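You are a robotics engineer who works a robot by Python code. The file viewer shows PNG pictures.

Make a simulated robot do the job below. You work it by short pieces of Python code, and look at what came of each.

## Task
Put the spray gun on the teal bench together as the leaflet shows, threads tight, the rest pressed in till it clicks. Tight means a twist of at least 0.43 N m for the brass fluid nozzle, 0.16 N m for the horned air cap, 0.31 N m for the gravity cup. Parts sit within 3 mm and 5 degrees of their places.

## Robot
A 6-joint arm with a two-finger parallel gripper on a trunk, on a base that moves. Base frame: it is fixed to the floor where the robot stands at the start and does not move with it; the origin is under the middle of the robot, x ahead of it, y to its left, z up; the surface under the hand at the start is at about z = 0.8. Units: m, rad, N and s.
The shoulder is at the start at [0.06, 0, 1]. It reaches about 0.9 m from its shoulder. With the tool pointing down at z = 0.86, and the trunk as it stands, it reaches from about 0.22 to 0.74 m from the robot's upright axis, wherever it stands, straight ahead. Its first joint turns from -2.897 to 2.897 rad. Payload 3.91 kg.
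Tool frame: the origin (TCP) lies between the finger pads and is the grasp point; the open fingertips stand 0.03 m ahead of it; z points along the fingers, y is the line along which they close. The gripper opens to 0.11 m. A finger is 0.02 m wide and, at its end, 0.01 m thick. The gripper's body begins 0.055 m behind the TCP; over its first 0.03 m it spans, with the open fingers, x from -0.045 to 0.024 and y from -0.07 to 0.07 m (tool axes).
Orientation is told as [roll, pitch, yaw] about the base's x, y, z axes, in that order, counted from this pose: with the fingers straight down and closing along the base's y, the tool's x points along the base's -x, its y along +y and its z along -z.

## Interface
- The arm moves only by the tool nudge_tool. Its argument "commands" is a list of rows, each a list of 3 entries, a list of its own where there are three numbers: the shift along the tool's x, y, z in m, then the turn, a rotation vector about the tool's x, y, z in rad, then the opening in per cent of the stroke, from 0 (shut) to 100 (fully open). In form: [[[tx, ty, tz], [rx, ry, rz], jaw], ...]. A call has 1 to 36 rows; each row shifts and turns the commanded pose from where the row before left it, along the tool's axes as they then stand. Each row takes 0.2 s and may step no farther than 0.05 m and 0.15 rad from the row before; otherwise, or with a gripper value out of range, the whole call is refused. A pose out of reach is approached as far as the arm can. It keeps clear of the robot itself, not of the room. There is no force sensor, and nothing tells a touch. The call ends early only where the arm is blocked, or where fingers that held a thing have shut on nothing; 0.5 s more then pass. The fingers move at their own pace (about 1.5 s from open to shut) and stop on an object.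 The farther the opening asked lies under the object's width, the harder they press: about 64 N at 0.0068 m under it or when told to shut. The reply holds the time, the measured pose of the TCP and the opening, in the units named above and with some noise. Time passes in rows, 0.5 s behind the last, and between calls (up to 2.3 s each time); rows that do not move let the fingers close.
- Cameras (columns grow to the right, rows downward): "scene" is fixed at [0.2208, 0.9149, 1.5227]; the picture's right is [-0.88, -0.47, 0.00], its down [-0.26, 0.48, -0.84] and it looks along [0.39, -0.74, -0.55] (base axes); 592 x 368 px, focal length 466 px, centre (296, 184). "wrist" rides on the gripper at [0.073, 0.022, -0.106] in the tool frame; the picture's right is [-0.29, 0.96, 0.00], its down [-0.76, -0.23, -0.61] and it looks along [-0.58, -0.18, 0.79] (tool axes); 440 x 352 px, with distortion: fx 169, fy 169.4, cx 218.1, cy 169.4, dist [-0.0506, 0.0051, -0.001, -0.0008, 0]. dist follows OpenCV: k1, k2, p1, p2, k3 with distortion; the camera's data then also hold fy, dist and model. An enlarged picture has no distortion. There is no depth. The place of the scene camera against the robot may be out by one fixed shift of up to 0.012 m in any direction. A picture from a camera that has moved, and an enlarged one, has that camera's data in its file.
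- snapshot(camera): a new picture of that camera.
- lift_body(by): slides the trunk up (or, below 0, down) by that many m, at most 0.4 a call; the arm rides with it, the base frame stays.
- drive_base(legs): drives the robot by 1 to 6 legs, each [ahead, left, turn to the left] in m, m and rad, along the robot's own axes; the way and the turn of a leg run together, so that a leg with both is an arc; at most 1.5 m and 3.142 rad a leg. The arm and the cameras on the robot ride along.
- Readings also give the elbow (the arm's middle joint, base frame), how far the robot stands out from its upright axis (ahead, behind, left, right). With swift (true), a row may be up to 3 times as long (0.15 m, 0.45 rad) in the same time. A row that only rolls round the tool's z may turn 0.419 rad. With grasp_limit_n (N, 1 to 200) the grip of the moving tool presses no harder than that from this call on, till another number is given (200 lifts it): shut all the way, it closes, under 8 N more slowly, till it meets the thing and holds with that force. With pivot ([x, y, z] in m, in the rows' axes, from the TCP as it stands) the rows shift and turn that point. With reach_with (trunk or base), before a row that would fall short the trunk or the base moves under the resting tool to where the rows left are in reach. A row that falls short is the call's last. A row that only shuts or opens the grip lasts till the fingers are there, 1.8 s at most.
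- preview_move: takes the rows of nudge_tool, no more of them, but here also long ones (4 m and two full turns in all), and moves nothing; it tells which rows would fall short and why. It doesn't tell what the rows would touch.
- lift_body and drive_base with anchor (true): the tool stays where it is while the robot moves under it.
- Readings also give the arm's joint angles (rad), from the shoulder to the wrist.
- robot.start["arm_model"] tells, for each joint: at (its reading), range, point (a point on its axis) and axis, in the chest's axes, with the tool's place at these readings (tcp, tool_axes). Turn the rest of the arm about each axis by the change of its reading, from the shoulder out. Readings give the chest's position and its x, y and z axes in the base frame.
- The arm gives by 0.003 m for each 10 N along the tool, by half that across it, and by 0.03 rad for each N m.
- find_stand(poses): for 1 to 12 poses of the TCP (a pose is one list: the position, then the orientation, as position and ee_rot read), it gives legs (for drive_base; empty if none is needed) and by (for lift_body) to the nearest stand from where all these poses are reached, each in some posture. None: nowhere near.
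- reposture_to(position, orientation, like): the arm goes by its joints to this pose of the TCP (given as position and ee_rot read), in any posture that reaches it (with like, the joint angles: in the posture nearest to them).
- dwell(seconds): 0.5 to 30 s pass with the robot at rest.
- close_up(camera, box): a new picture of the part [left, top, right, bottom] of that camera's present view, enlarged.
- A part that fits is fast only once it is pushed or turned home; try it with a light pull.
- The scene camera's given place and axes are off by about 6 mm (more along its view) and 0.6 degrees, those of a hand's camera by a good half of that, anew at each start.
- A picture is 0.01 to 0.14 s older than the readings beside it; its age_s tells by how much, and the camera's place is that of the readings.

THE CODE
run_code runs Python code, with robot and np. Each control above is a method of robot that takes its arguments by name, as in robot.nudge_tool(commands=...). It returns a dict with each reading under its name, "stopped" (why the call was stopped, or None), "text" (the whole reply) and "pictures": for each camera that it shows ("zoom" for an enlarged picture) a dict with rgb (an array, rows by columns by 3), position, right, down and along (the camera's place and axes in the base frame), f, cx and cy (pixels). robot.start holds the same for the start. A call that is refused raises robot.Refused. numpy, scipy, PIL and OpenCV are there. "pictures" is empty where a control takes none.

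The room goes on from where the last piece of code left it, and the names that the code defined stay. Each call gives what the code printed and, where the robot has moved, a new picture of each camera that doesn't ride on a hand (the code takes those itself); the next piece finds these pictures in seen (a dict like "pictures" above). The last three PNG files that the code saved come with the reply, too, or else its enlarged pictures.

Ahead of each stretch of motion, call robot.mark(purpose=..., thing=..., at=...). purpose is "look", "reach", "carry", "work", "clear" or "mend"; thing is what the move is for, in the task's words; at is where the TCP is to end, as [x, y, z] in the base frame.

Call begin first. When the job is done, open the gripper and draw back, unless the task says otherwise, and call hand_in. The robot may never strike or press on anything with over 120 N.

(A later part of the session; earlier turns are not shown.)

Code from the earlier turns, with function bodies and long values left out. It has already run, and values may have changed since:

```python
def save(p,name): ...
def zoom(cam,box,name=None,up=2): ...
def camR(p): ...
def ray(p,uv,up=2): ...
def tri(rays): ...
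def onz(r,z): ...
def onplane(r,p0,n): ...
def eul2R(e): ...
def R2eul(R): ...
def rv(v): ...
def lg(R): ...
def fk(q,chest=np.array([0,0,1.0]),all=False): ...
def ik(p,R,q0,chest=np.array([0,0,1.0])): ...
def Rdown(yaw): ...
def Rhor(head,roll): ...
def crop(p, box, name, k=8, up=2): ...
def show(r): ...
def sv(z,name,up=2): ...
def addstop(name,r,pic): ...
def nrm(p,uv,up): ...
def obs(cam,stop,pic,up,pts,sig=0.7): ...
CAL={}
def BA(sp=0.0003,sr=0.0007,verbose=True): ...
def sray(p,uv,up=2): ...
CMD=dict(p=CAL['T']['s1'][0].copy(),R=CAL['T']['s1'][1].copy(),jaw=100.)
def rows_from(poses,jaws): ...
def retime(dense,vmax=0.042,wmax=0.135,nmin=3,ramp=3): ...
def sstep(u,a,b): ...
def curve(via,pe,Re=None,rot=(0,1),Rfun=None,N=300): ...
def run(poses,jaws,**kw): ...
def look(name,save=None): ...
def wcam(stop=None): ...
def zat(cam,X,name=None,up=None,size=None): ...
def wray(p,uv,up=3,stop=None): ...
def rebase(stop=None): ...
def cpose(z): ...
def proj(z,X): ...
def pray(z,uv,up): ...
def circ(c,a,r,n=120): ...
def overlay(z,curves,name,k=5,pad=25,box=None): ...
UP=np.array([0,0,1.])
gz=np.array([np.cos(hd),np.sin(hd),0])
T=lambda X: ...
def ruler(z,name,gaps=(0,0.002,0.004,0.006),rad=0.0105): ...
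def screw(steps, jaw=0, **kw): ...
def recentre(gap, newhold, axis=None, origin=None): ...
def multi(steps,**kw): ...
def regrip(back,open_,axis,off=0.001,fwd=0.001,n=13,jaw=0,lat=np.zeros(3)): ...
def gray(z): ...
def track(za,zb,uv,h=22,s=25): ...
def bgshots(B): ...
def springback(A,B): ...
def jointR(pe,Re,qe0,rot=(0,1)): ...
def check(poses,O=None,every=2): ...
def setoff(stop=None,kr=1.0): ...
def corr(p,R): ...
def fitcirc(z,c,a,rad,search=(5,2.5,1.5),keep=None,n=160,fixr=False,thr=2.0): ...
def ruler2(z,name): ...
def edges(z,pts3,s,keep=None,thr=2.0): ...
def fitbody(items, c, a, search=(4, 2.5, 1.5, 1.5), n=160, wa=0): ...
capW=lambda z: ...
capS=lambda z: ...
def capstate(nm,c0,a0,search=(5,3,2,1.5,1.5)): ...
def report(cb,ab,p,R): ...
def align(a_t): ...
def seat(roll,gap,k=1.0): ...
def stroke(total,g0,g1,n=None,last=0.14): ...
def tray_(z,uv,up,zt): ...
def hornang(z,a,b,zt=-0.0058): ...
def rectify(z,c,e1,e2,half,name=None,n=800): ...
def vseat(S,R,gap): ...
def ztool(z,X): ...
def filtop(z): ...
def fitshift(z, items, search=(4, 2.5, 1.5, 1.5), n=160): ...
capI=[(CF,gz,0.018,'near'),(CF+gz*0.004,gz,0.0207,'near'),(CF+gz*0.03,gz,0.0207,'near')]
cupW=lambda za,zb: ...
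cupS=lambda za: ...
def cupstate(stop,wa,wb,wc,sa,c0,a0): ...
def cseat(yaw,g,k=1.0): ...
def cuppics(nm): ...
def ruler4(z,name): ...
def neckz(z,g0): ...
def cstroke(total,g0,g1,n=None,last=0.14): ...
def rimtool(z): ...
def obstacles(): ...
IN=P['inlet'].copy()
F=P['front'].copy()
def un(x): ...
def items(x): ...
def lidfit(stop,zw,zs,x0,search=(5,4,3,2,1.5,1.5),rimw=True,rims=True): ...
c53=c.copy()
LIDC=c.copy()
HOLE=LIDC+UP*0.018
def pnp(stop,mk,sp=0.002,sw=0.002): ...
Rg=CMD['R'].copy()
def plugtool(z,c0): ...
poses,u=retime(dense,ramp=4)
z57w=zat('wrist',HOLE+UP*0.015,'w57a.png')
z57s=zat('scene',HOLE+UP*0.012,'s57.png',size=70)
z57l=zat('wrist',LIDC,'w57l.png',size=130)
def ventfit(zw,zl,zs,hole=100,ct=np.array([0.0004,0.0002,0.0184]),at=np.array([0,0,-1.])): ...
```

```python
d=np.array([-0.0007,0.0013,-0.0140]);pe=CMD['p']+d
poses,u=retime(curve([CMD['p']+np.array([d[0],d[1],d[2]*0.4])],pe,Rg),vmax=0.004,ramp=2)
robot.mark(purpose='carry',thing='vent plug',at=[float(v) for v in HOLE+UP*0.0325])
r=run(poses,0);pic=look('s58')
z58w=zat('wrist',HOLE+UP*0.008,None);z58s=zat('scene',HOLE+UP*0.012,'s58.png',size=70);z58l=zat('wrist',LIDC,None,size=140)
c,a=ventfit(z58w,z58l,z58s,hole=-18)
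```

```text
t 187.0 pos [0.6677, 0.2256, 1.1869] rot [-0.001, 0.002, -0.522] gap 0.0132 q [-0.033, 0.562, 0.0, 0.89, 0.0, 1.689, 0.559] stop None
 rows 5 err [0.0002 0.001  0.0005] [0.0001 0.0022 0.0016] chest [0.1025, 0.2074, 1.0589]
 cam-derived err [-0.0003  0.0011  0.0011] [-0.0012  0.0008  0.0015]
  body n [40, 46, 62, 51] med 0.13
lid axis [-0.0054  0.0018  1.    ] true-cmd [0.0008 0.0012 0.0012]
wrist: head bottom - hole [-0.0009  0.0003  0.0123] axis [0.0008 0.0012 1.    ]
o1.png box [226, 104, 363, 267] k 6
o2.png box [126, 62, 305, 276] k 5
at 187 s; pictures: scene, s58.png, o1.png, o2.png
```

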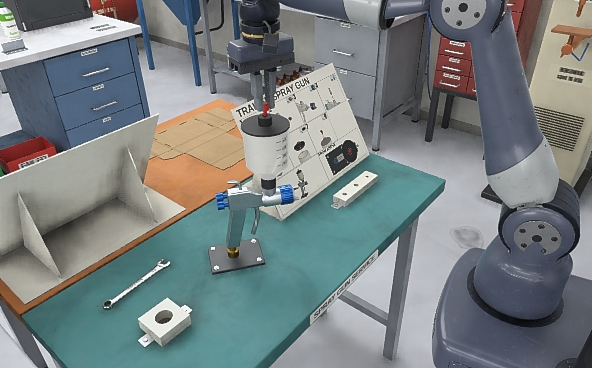

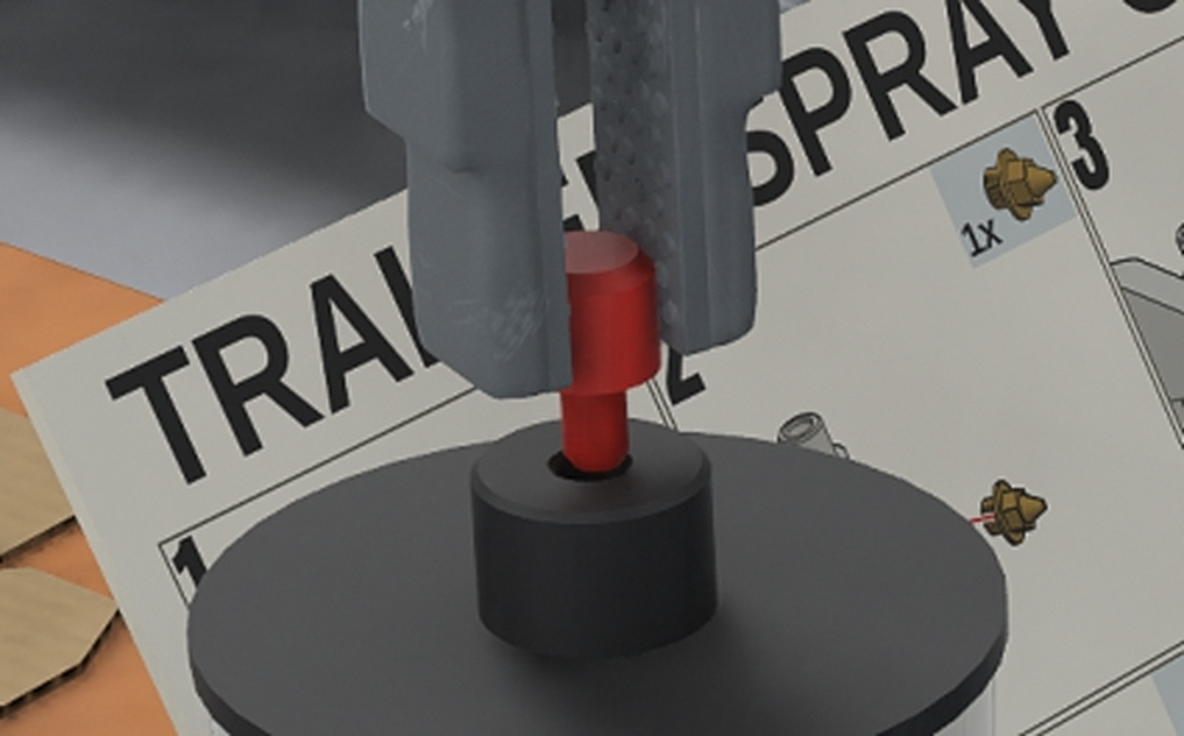

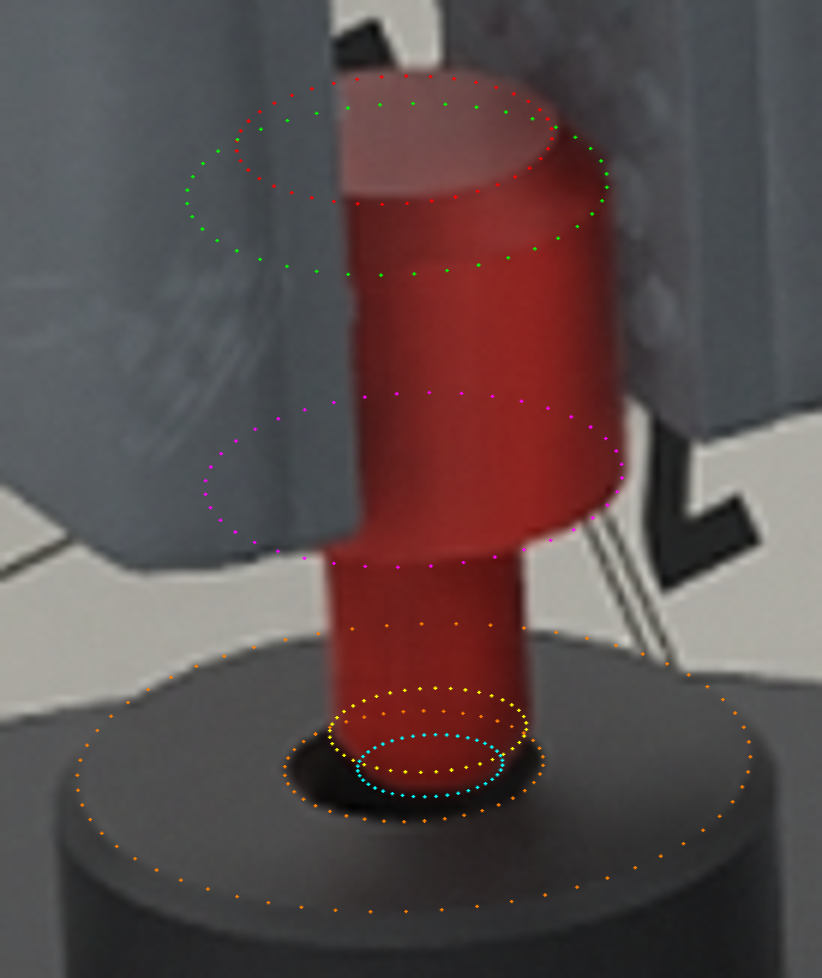

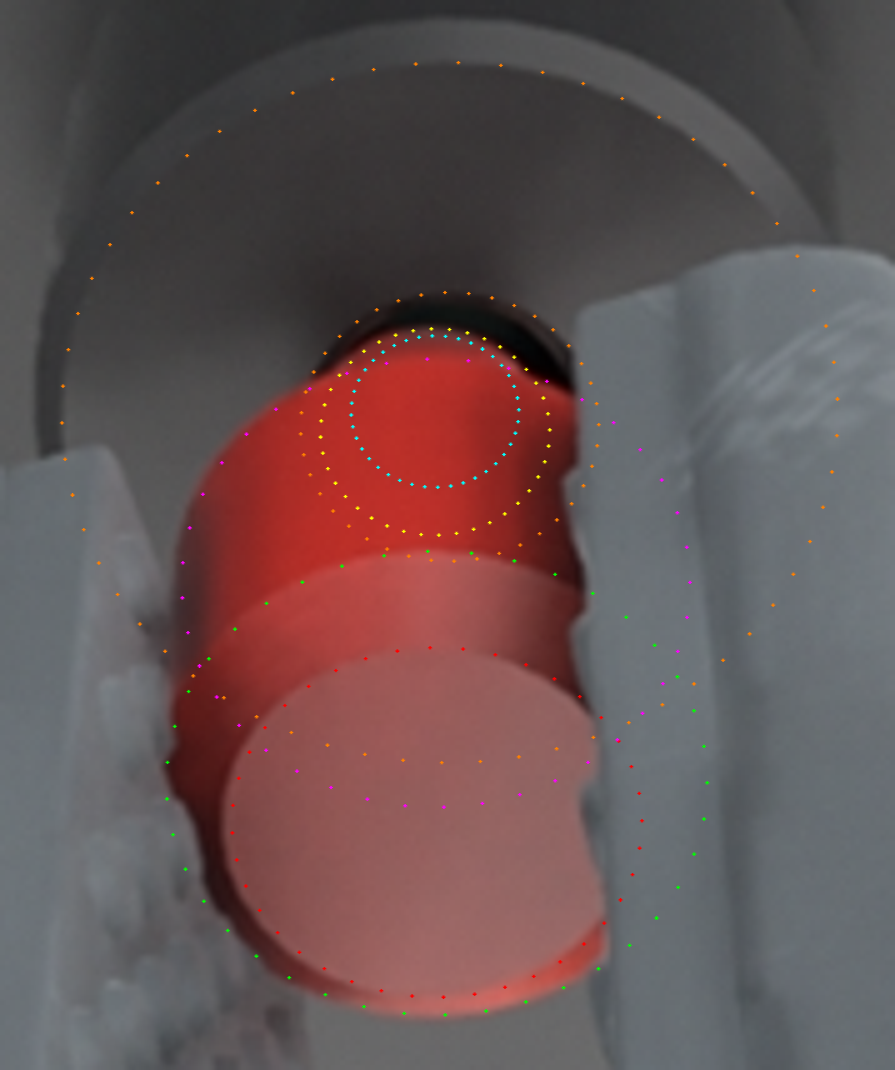

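```python
base=CMD['p']+np.array([0.0006,0.0001,0]);seatP=base-UP*0.0123
poses=[(base-UP*h,Rg) for h in (0.0008,0.0025,0.005,0.0075,0.010,0.0125,0.015,0.0175,0.0198,0.0198)]
robot.mark(purpose='work',thing='vent plug',at=[float(v) for v in seatP])
r=run(poses,0);pic=look('s59')
z59w=zat('wrist',HOLE+UP*0.004,None);z59s=zat('scene',HOLE+UP*0.012,'s59.png',size=70);z59l=zat('wrist',LIDC,None,size=140)
c,a=ventfit(z59w,z59l,z59s,hole=None)
for zz in (z58s,z59s): fitcirc(zz,c53,UP,0.048,search=(7,3,1.5,1.5),fixr=True)
```

```text
t 189.1 pos [0.6674, 0.2254, 1.1761] rot [0.006, -0.005, -0.521] gap 0.0132 q [-0.031, 0.56, 0.0, 0.929, 0.003, 1.646, 0.557] stop None
 rows 10 err [-0.0007  0.0007  0.0095] [ 0.0027 -0.0073  0.0026] chest [0.102, 0.2078, 1.0591]
 cam-derived err [0.0003 0.0022 0.0102] [ 0.0035 -0.007   0.0029]
  body n [39, 46, 52] med 0.12
lid axis [-0.0038 -0.001   1.    ] true-cmd [0.001  0.0013 0.0092]
wrist: head bottom - hole [0.0002 0.0006 0.0005] axis [-0.007  -0.0035  1.    ]
o1.png box [226, 151, 363, 294] k 7
o2.png box [127, 73, 316, 259] k 5
  fit n 104 med 0.13 r 0.048 uv [299.0274 302.1088]
  fit n 92 med 0.12 r 0.048 uv [299.3174 302.3069]
at 189 s; pictures: scene, s59.png, o1.png, o2.png
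```

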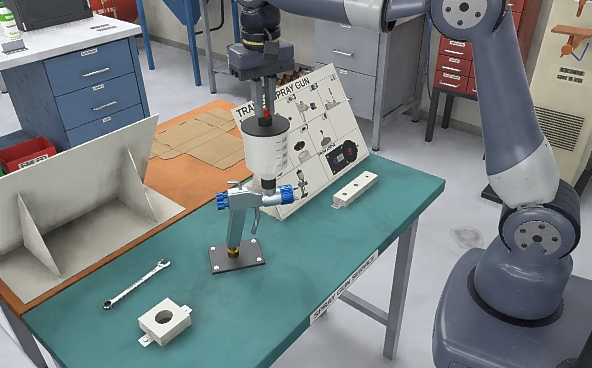

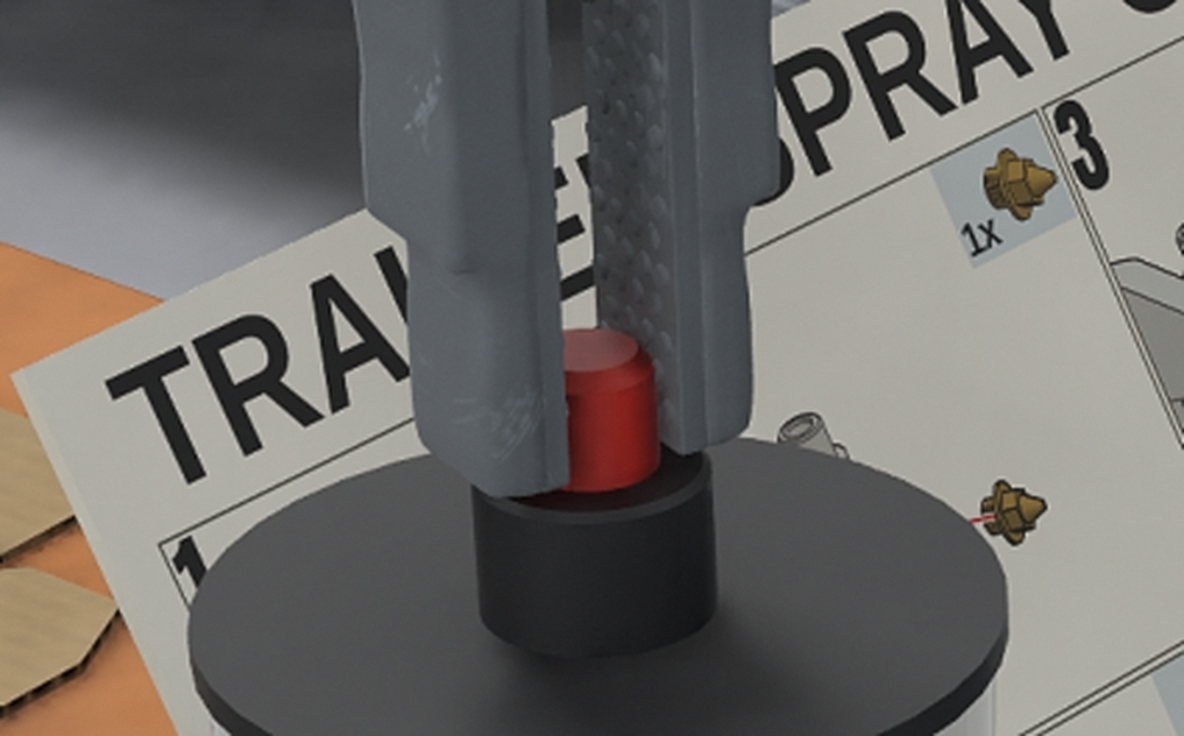

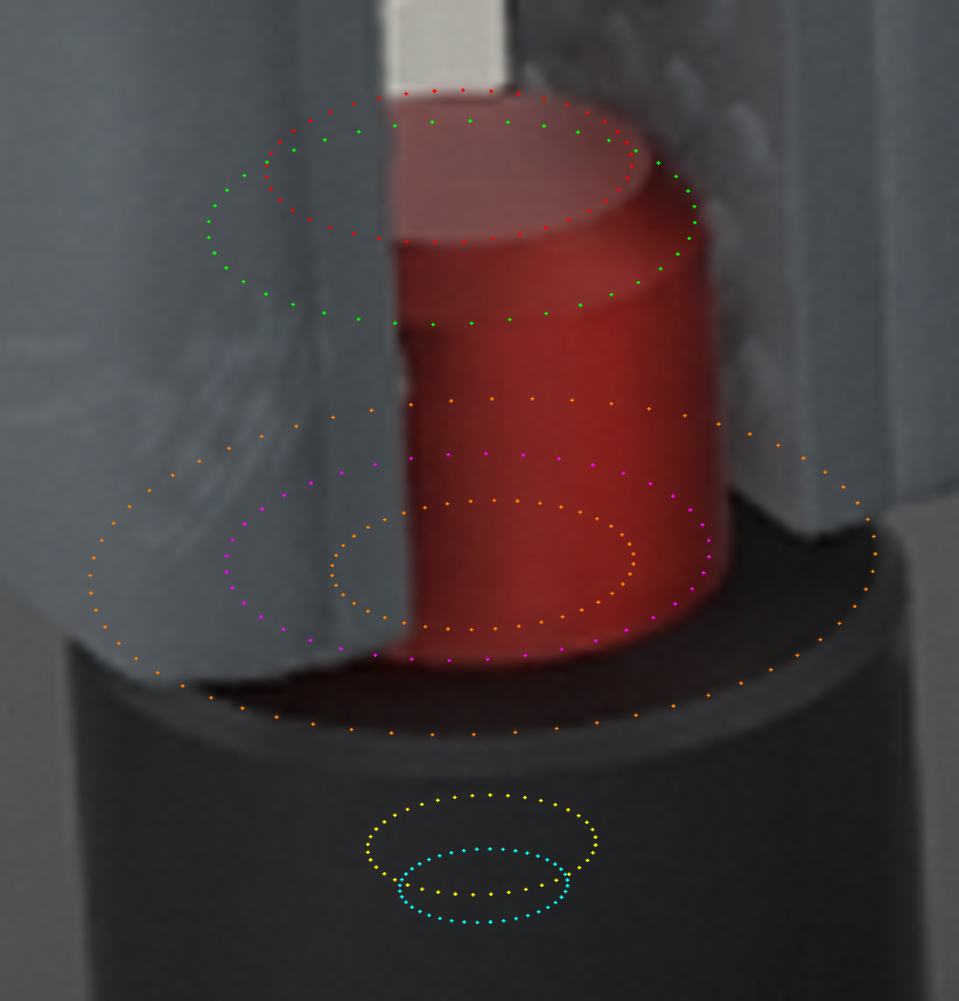

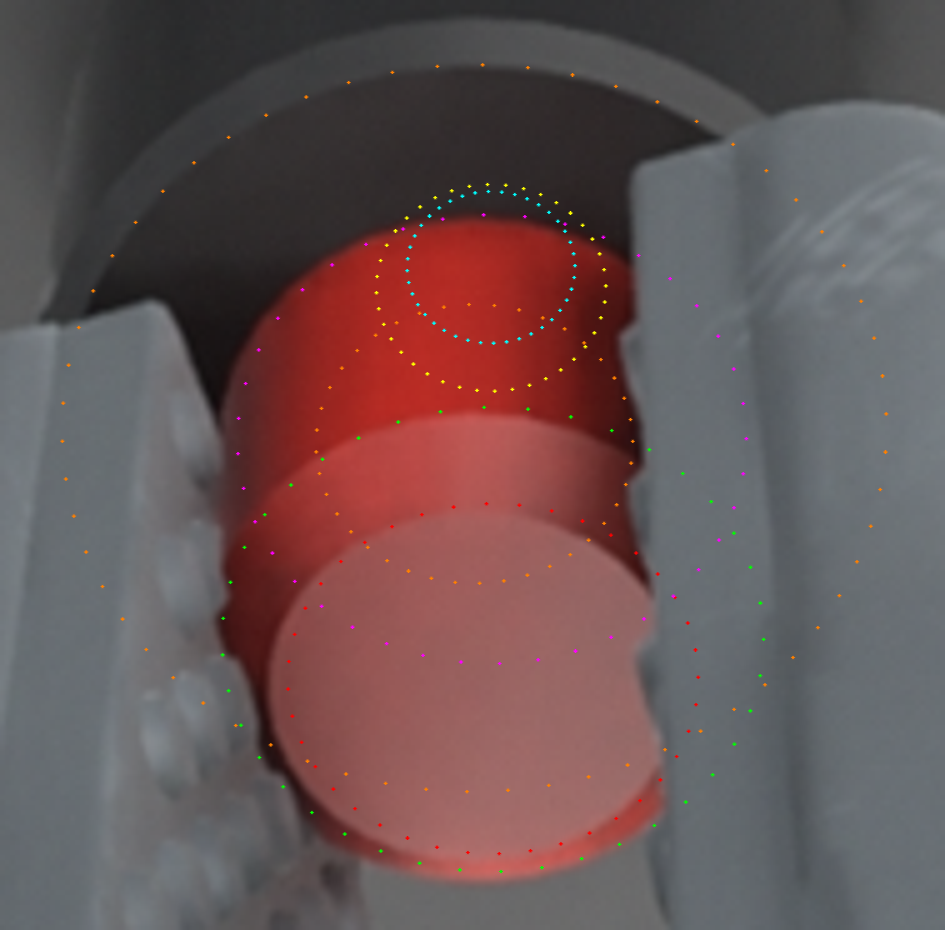

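```python
poses=[(seatP+UP*h,Rg) for h in (-0.0045,-0.001,0.001,0.0021)]
robot.mark(purpose='work',thing='vent plug',at=[float(v) for v in seatP])
r=run(poses,0);pic=look('s60')
z60w=zat('wrist',HOLE+UP*0.004,None);z60s=zat('scene',HOLE+UP*0.012,'s60.png',size=70);z60l=zat('wrist',LIDC,None,size=140)
c,a=ventfit(z60w,z60l,z60s,hole=None)
print('plug',track(z59s,z60s,(305,190),h=18),track(z59s,z60s,(308,235),h=16),'finger',track(z59s,z60s,(215,225)),'knob',track(z59s,z60s,(300,310)))
```

```text
t 190.1 pos [0.6679, 0.2256, 1.1761] rot [0.001, 0.004, -0.52] gap 0.0132 q [-0.031, 0.567, 0.0, 0.916, 0.003, 1.662, 0.557] stop None
 rows 4 err [-0.0002  0.0009 -0.0001] [0.0029 0.003  0.0036] chest [0.1023, 0.2078, 1.0587]
 cam-derived err [0.0003 0.0021 0.0001] [0.0042 0.0046 0.0026]
  body n [38, 46, 53] med 0.12
lid axis [-0.0002 -0.0032  1.    ] true-cmd [ 0.0014  0.0014 -0.0005]
wrist: head bottom - hole [0.0002 0.0007 0.0004] axis [ 0.0046 -0.0042  1.    ]
o1.png box [226, 152, 363, 295] k 7
o2.png box [120, 68, 309, 253] k 5
plug (array([-0.9252, -0.6407]), np.float32(0.9791431)) (array([ 0.6959, -0.8922]), np.float32(0.9831392)) finger (array([-0.7563,  0.3524]), np.float32(0.98596466)) knob (array([-1.6782, -0.1756]), np.float32(0.91848))
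at 190 s; pictures: scene, s60.png, o1.png, o2.png
```

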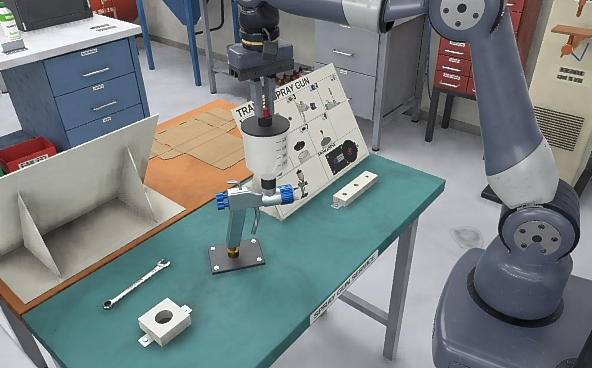

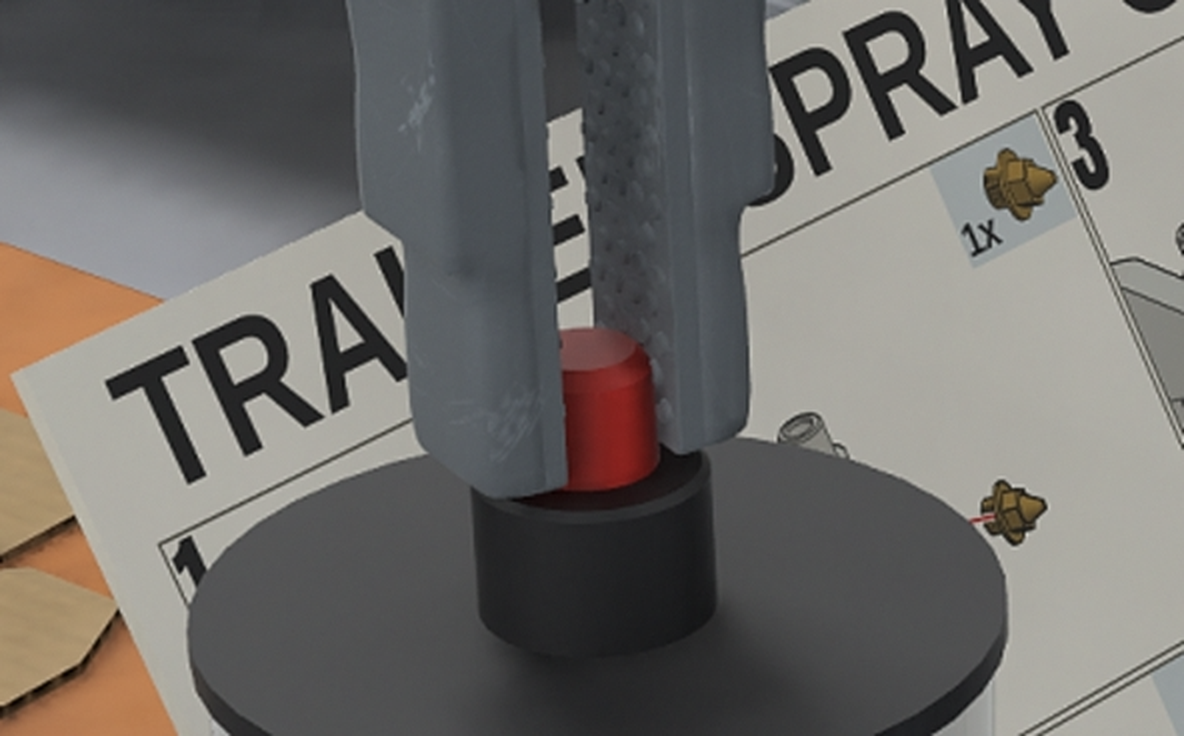

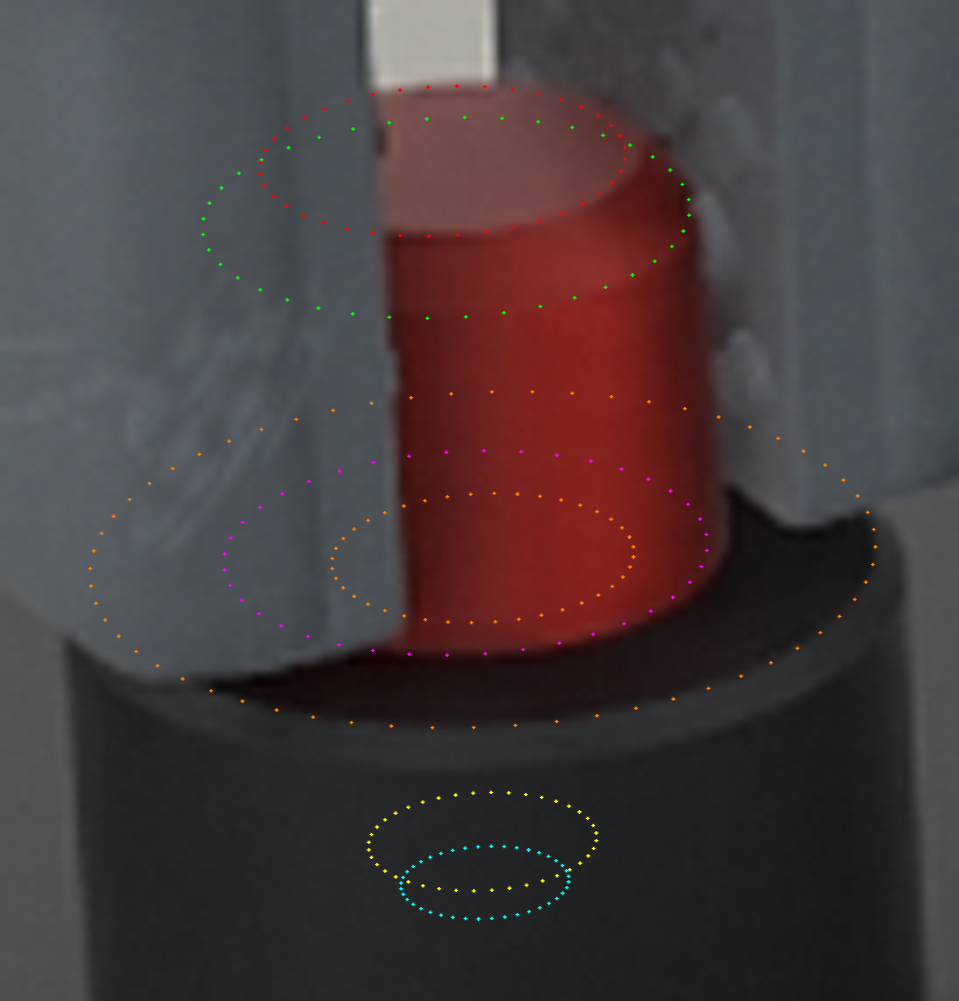

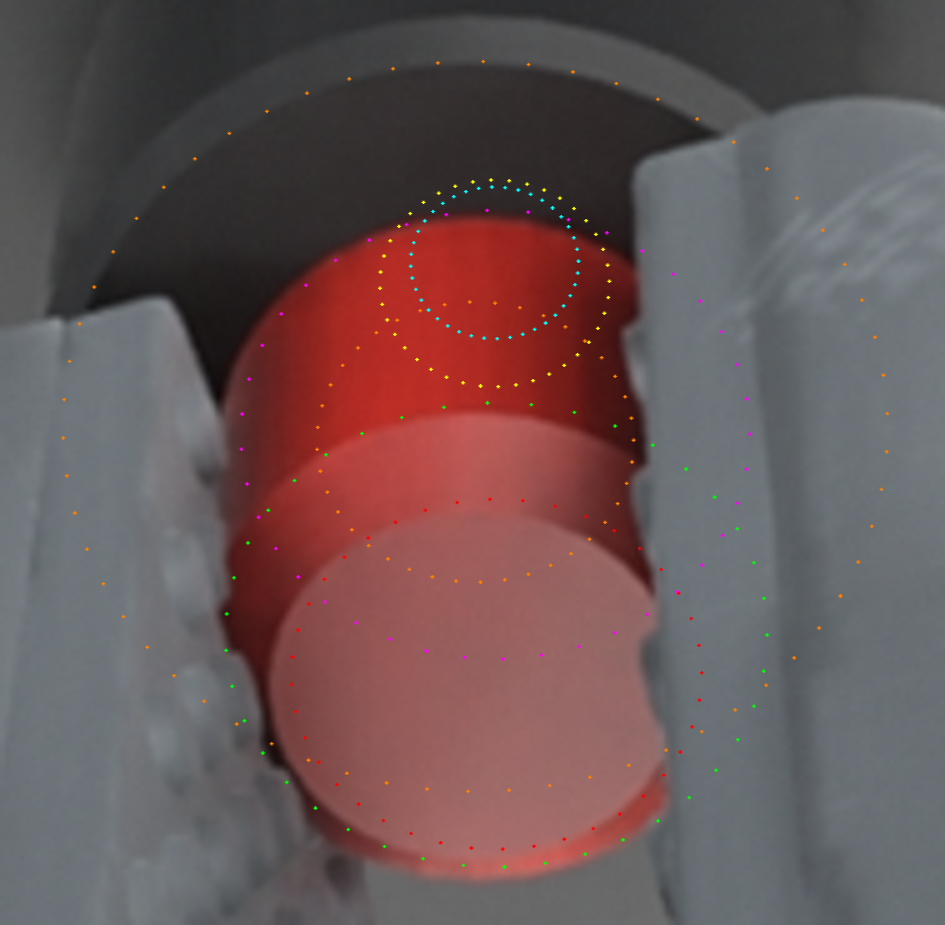

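```python
end=np.array([0.56,0.20,1.26])
robot.mark(purpose='clear',thing='vent plug',at=[float(v) for v in end])
r=run([(CMD['p'].copy(),CMD['R'].copy())],35);pic=look('s61')
z61w=zat('wrist',HOLE+UP*0.004,'w61.png');z61s=zat('scene',HOLE+UP*0.012,'s61.png',size=70);z61l=zat('wrist',LIDC,None,size=140)
v0=proj(z61l,LIDC)[0,1];v1=proj(z61w,HOLE)[0,1]
cl,al=fitbody([(z61l,0,0.048,lambda uv:(uv[:,1]>v0)&(uv[:,1]<v0+90)),(z61l,-0.004,0.048,'near'),(z61w,0.017,0.014,'all'),(z61w,0.018,0.013,'all')],LIDC,UP,search=(9,5,2.5,1.5,1.5))
p,R=CAL['T']['s61'];CAL['T']['s61']=(p-(cl+al*0.018-HOLE),R)
ck,ak=fitbody([(z61w,-0.001,0.014,'all'),(z61w,0,0.013,'all'),(z61s,0,0.013,'near'),(z61s,-0.001,0.014,'near'),(z61s,-0.018,0.014,'near')],HOLE,UP,search=(2,1.5,1.5))
cq,aq=fitbody([(z61w,0,0.006,'all'),(z61w,-0.002,0.008,'all'),(z61w,-0.014,0.008,'near'),(z61s,-0.002,0.008,'near'),(z61s,0,0.006,'all'),(z61s,-0.014,0.008,'near')],HOLE+UP*0.014,UP)
print('head bottom - knob top',cq-aq*0.014-ck,aq,ak)
```

```text
t 190.9 pos [0.6687, 0.2239, 1.1779] rot [-0.006, -0.001, -0.521] gap 0.0381 q [-0.033, 0.567, 0.0, 0.913, -0.005, 1.663, 0.557] stop None
 rows 1 err [ 0.0006 -0.0008  0.0017] [-0.0057  0.0021  0.0026] chest [0.1025, 0.2074, 1.0589]
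 cam-derived err [0.0015 0.0001 0.0017] [-0.0044  0.0028  0.0022]
  body n [27, 44, 126, 125] med 0.13
  body n [126, 125, 78, 73, 74] med 0.13
  body n [160, 156, 75, 73, 144, 80] med 0.24
head bottom - knob top [-0.      0.      0.0003] [ 0.0026 -0.0024  1.    ] [-0.0008  0.0005  1.    ]
at 191 s; pictures: scene, w61.png, s61.png
```

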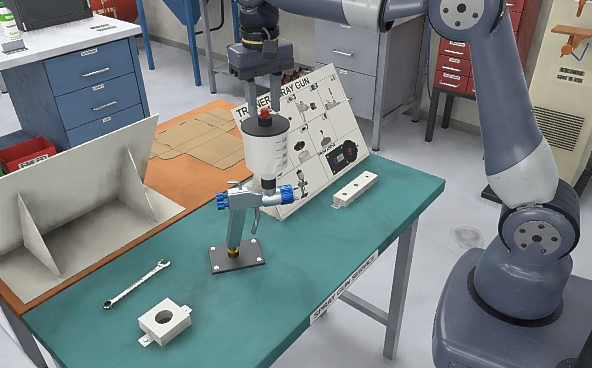

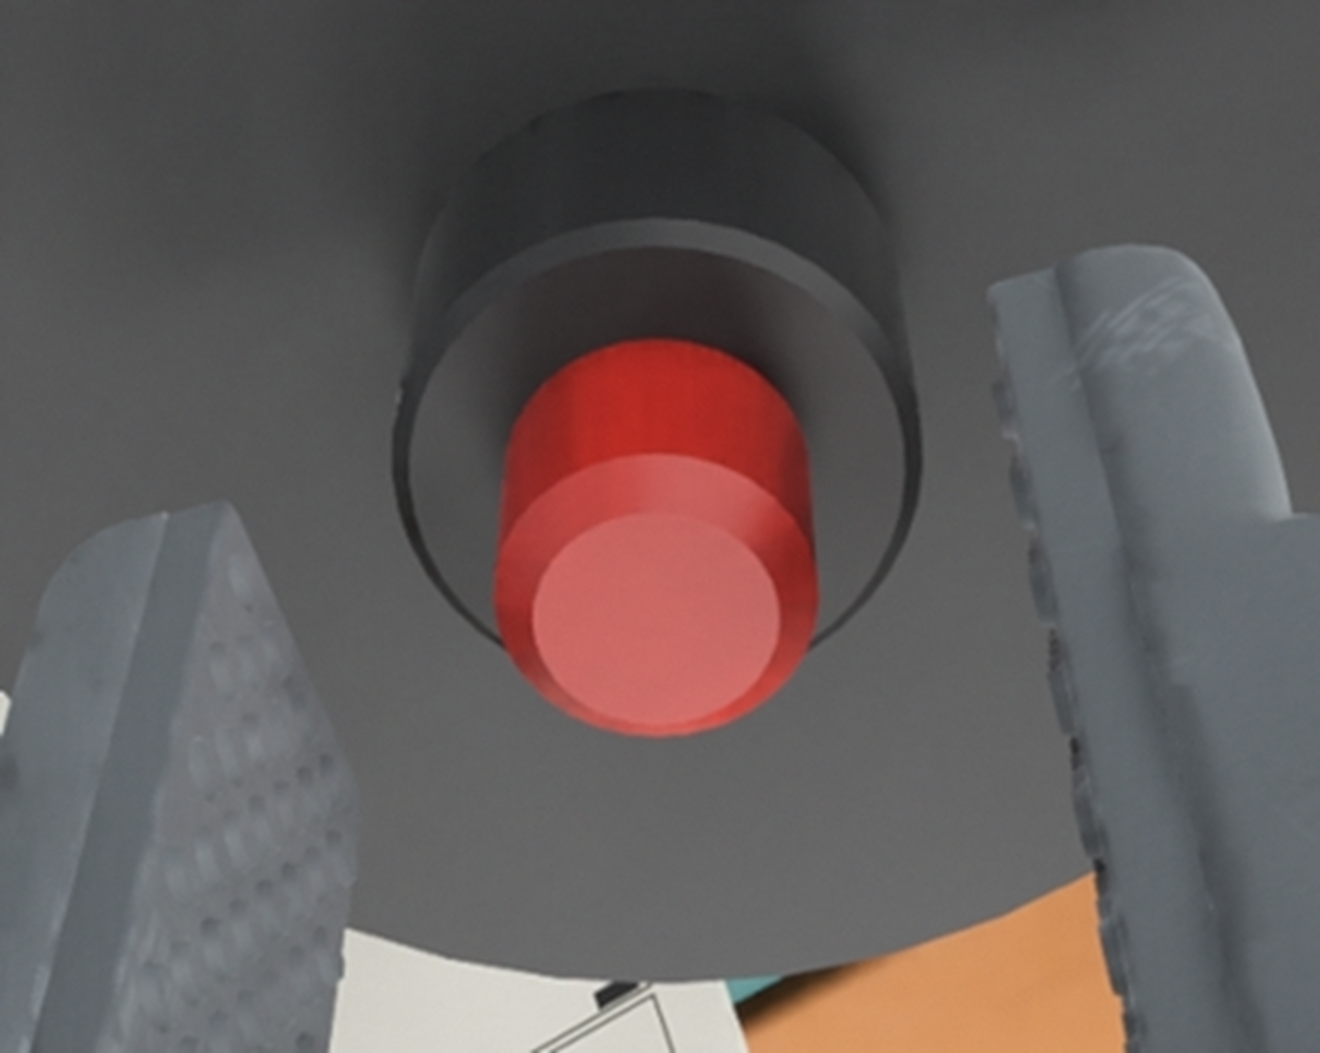

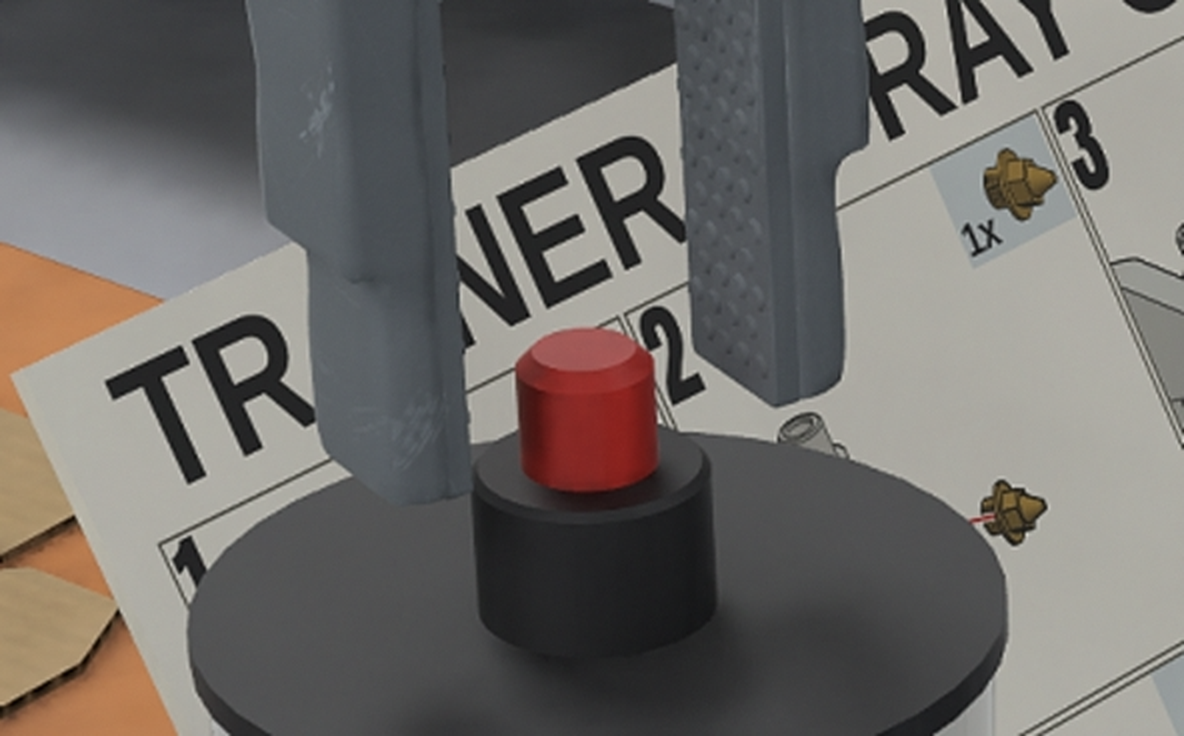

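```python
p_=CMD['p']
poses,u=retime(curve([p_+UP*0.015,p_+UP*0.06+np.array([-0.01,0,0])],end,Rg),vmax=0.035,ramp=3)
jw=[35+int(round(45*min(1,uu*1.3))) for uu in u]
print(robot.preview_move(commands=rows_from(poses,jw))['text'][:200])
robot.mark(purpose='clear',thing='spray gun',at=[float(v) for v in end])
r=run(poses,jw);pic=look('s62')
zf1=zat('scene',IN+UP*0.0,'f1.png',size=300)
zf2=zat('scene',(F+IN)/2,'f2.png',size=80)
zf3=zat('scene',HOLE+UP*0.012,None,size=70)
print(track(z61s,zf3,(293,190)))
zf4=zoom('scene',[225,55,385,225],'f4.png',3)
```

```text
every row is in reach
t 192.9 pos [0.5612, 0.2012, 1.2637] rot [-0.001, 0.003, -0.521] gap 0.0876 q [0.021, 0.26, 0.0, 1.075, 0.002, 1.808, 0.504] stop None
 rows 7 err [0.0012 0.0012 0.0037] [0.0006 0.0031 0.0026] chest [0.1022, 0.2074, 1.0589]
 cam-derived err [0.0002 0.0022 0.0029] [0.0028 0.0032 0.0022]
(array([-0.4289,  0.1475]), np.float32(0.90142816))
at 193 s; pictures: scene, f1.png, f2.png, f4.png
```

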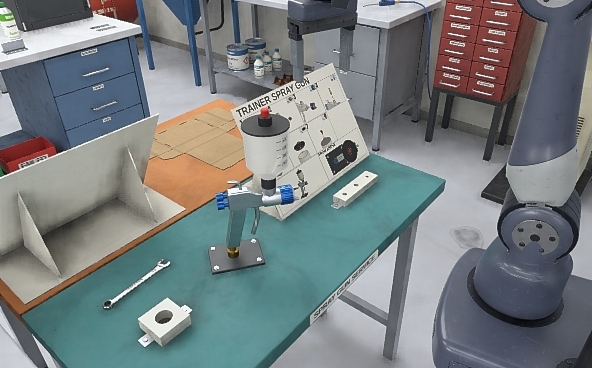

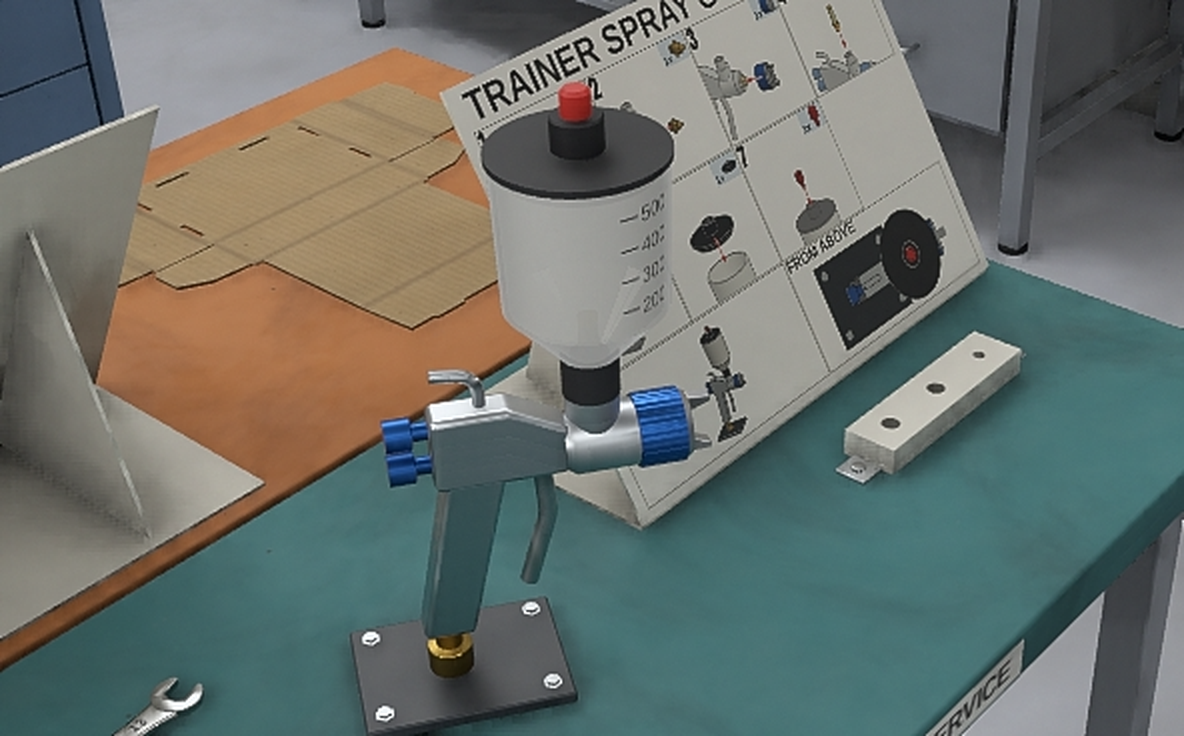

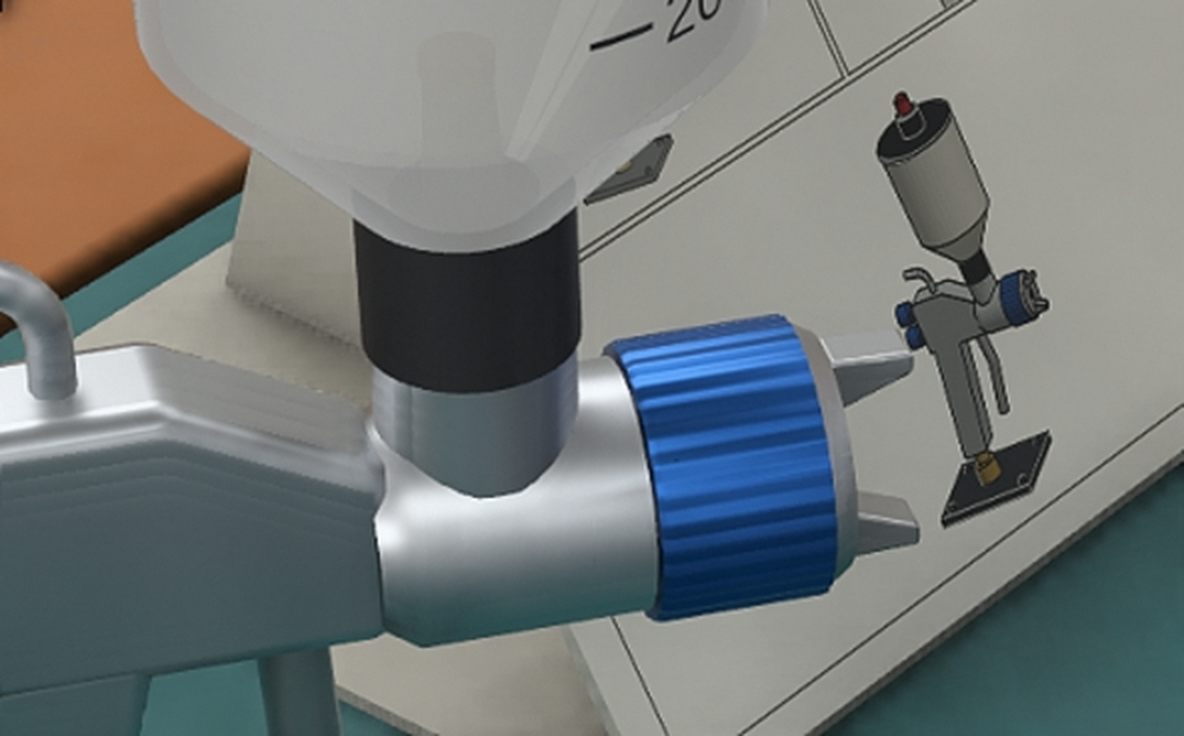

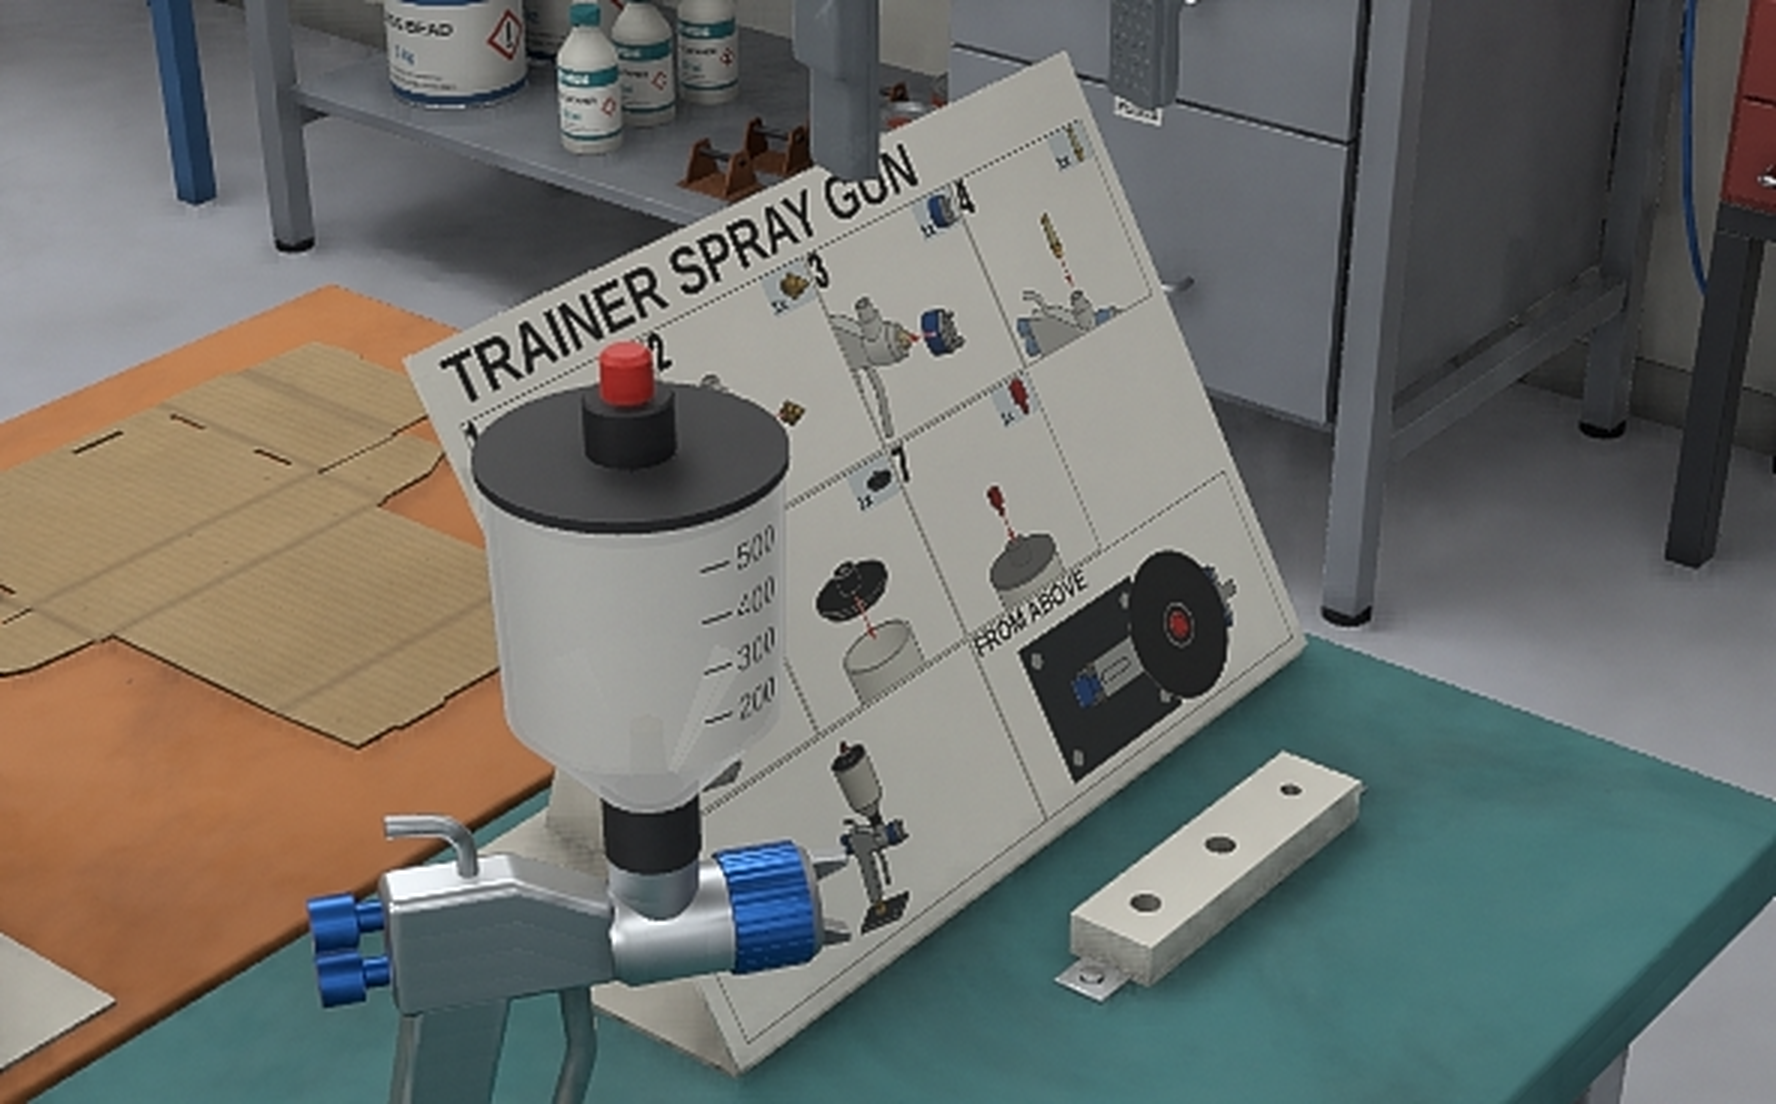

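```python
zh=zat('wrist',F-gz*0.02,'f5.png',size=45)
ax=np.cross(gz,UP)
p,R=CAL['T']['s62'];d=fitshift(zh,[(capI[0][0],gz,0.018,'all'),capI[1],capI[2]],search=(10,6,3,2))
def hp(t): 
    e=UP*np.cos(t)+ax*np.sin(t);return np.array([F+d-gz*0.029+e*s for s in np.linspace(-0.018,0.018,25)])
overlay(zh,[hp(0),hp(np.radians(5)),hp(np.radians(-5)),circ(capI[0][0]+d,gz,0.018,60)],'f6.png')
```

```text
shift n [119, 77, 45] med 0.28 [-0.0001  0.0019 -0.0003]
f6.png box [157, 67, 260, 266] k 5
at 193 s; pictures: f5.png, f6.png
```

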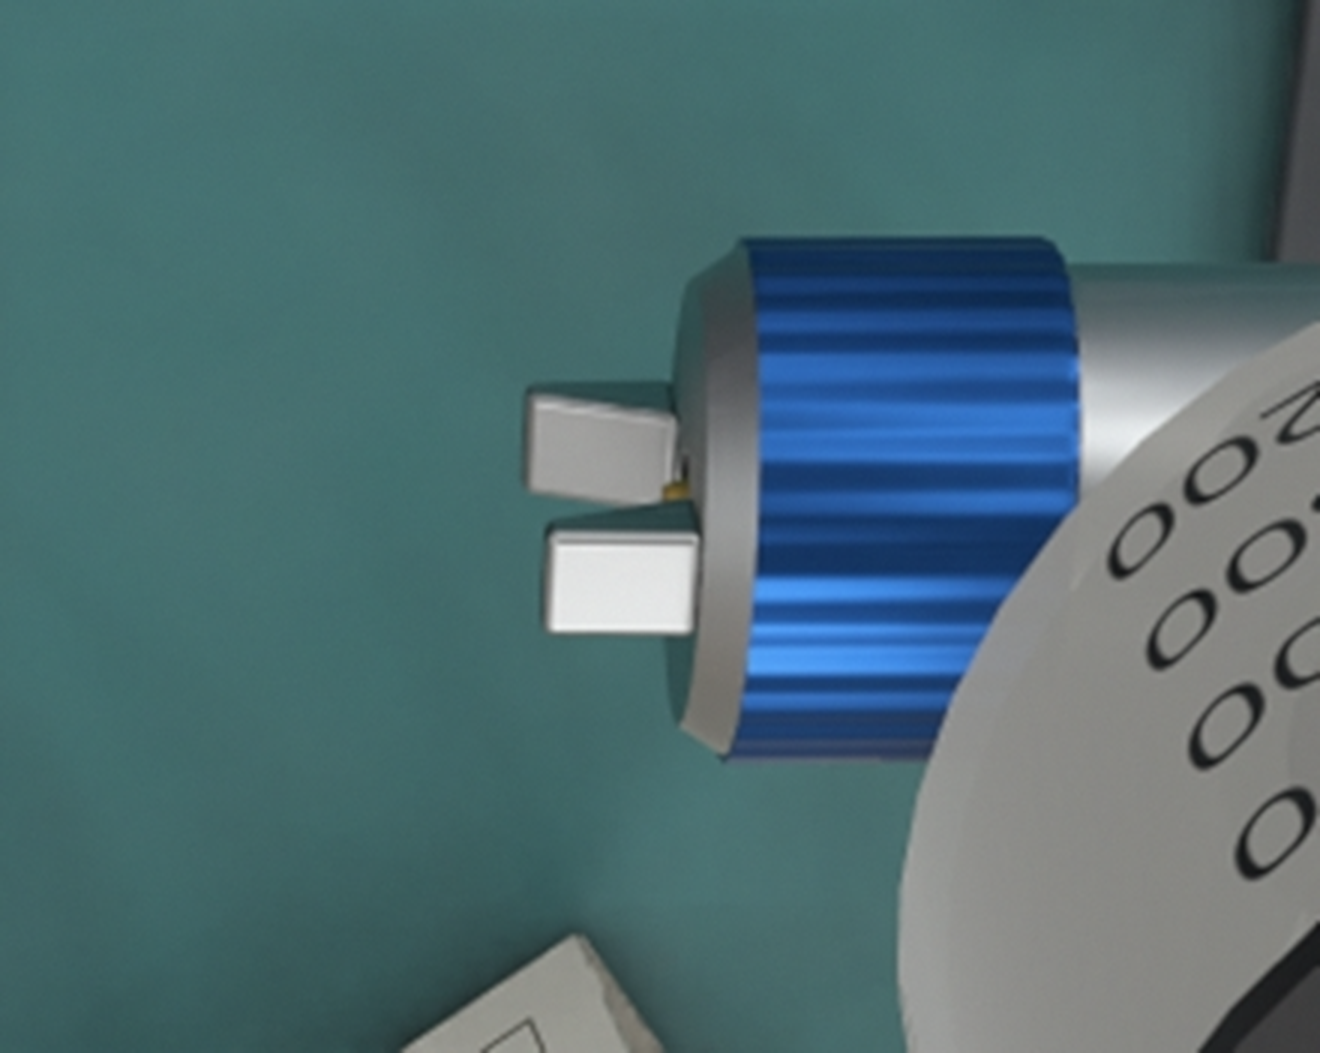

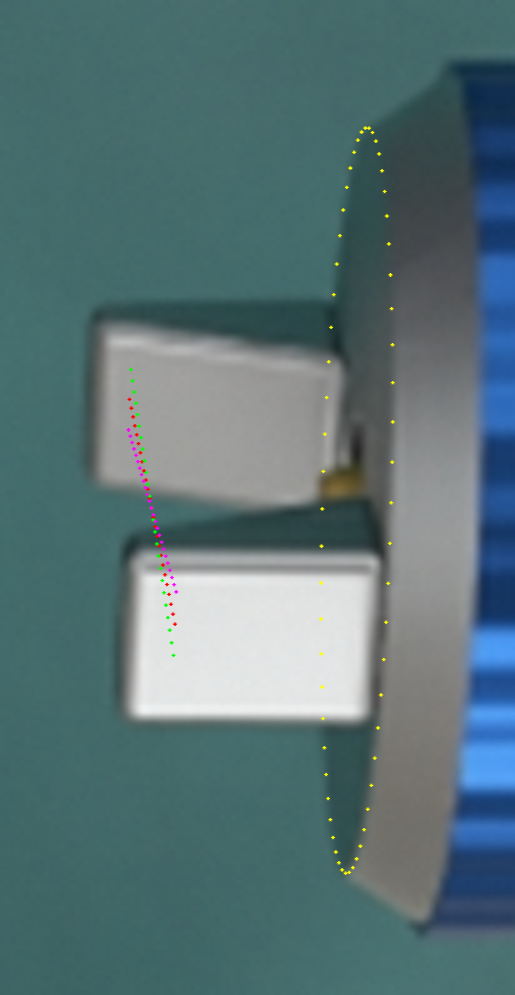

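Request:
hand_in()

```text
Handed in.
```

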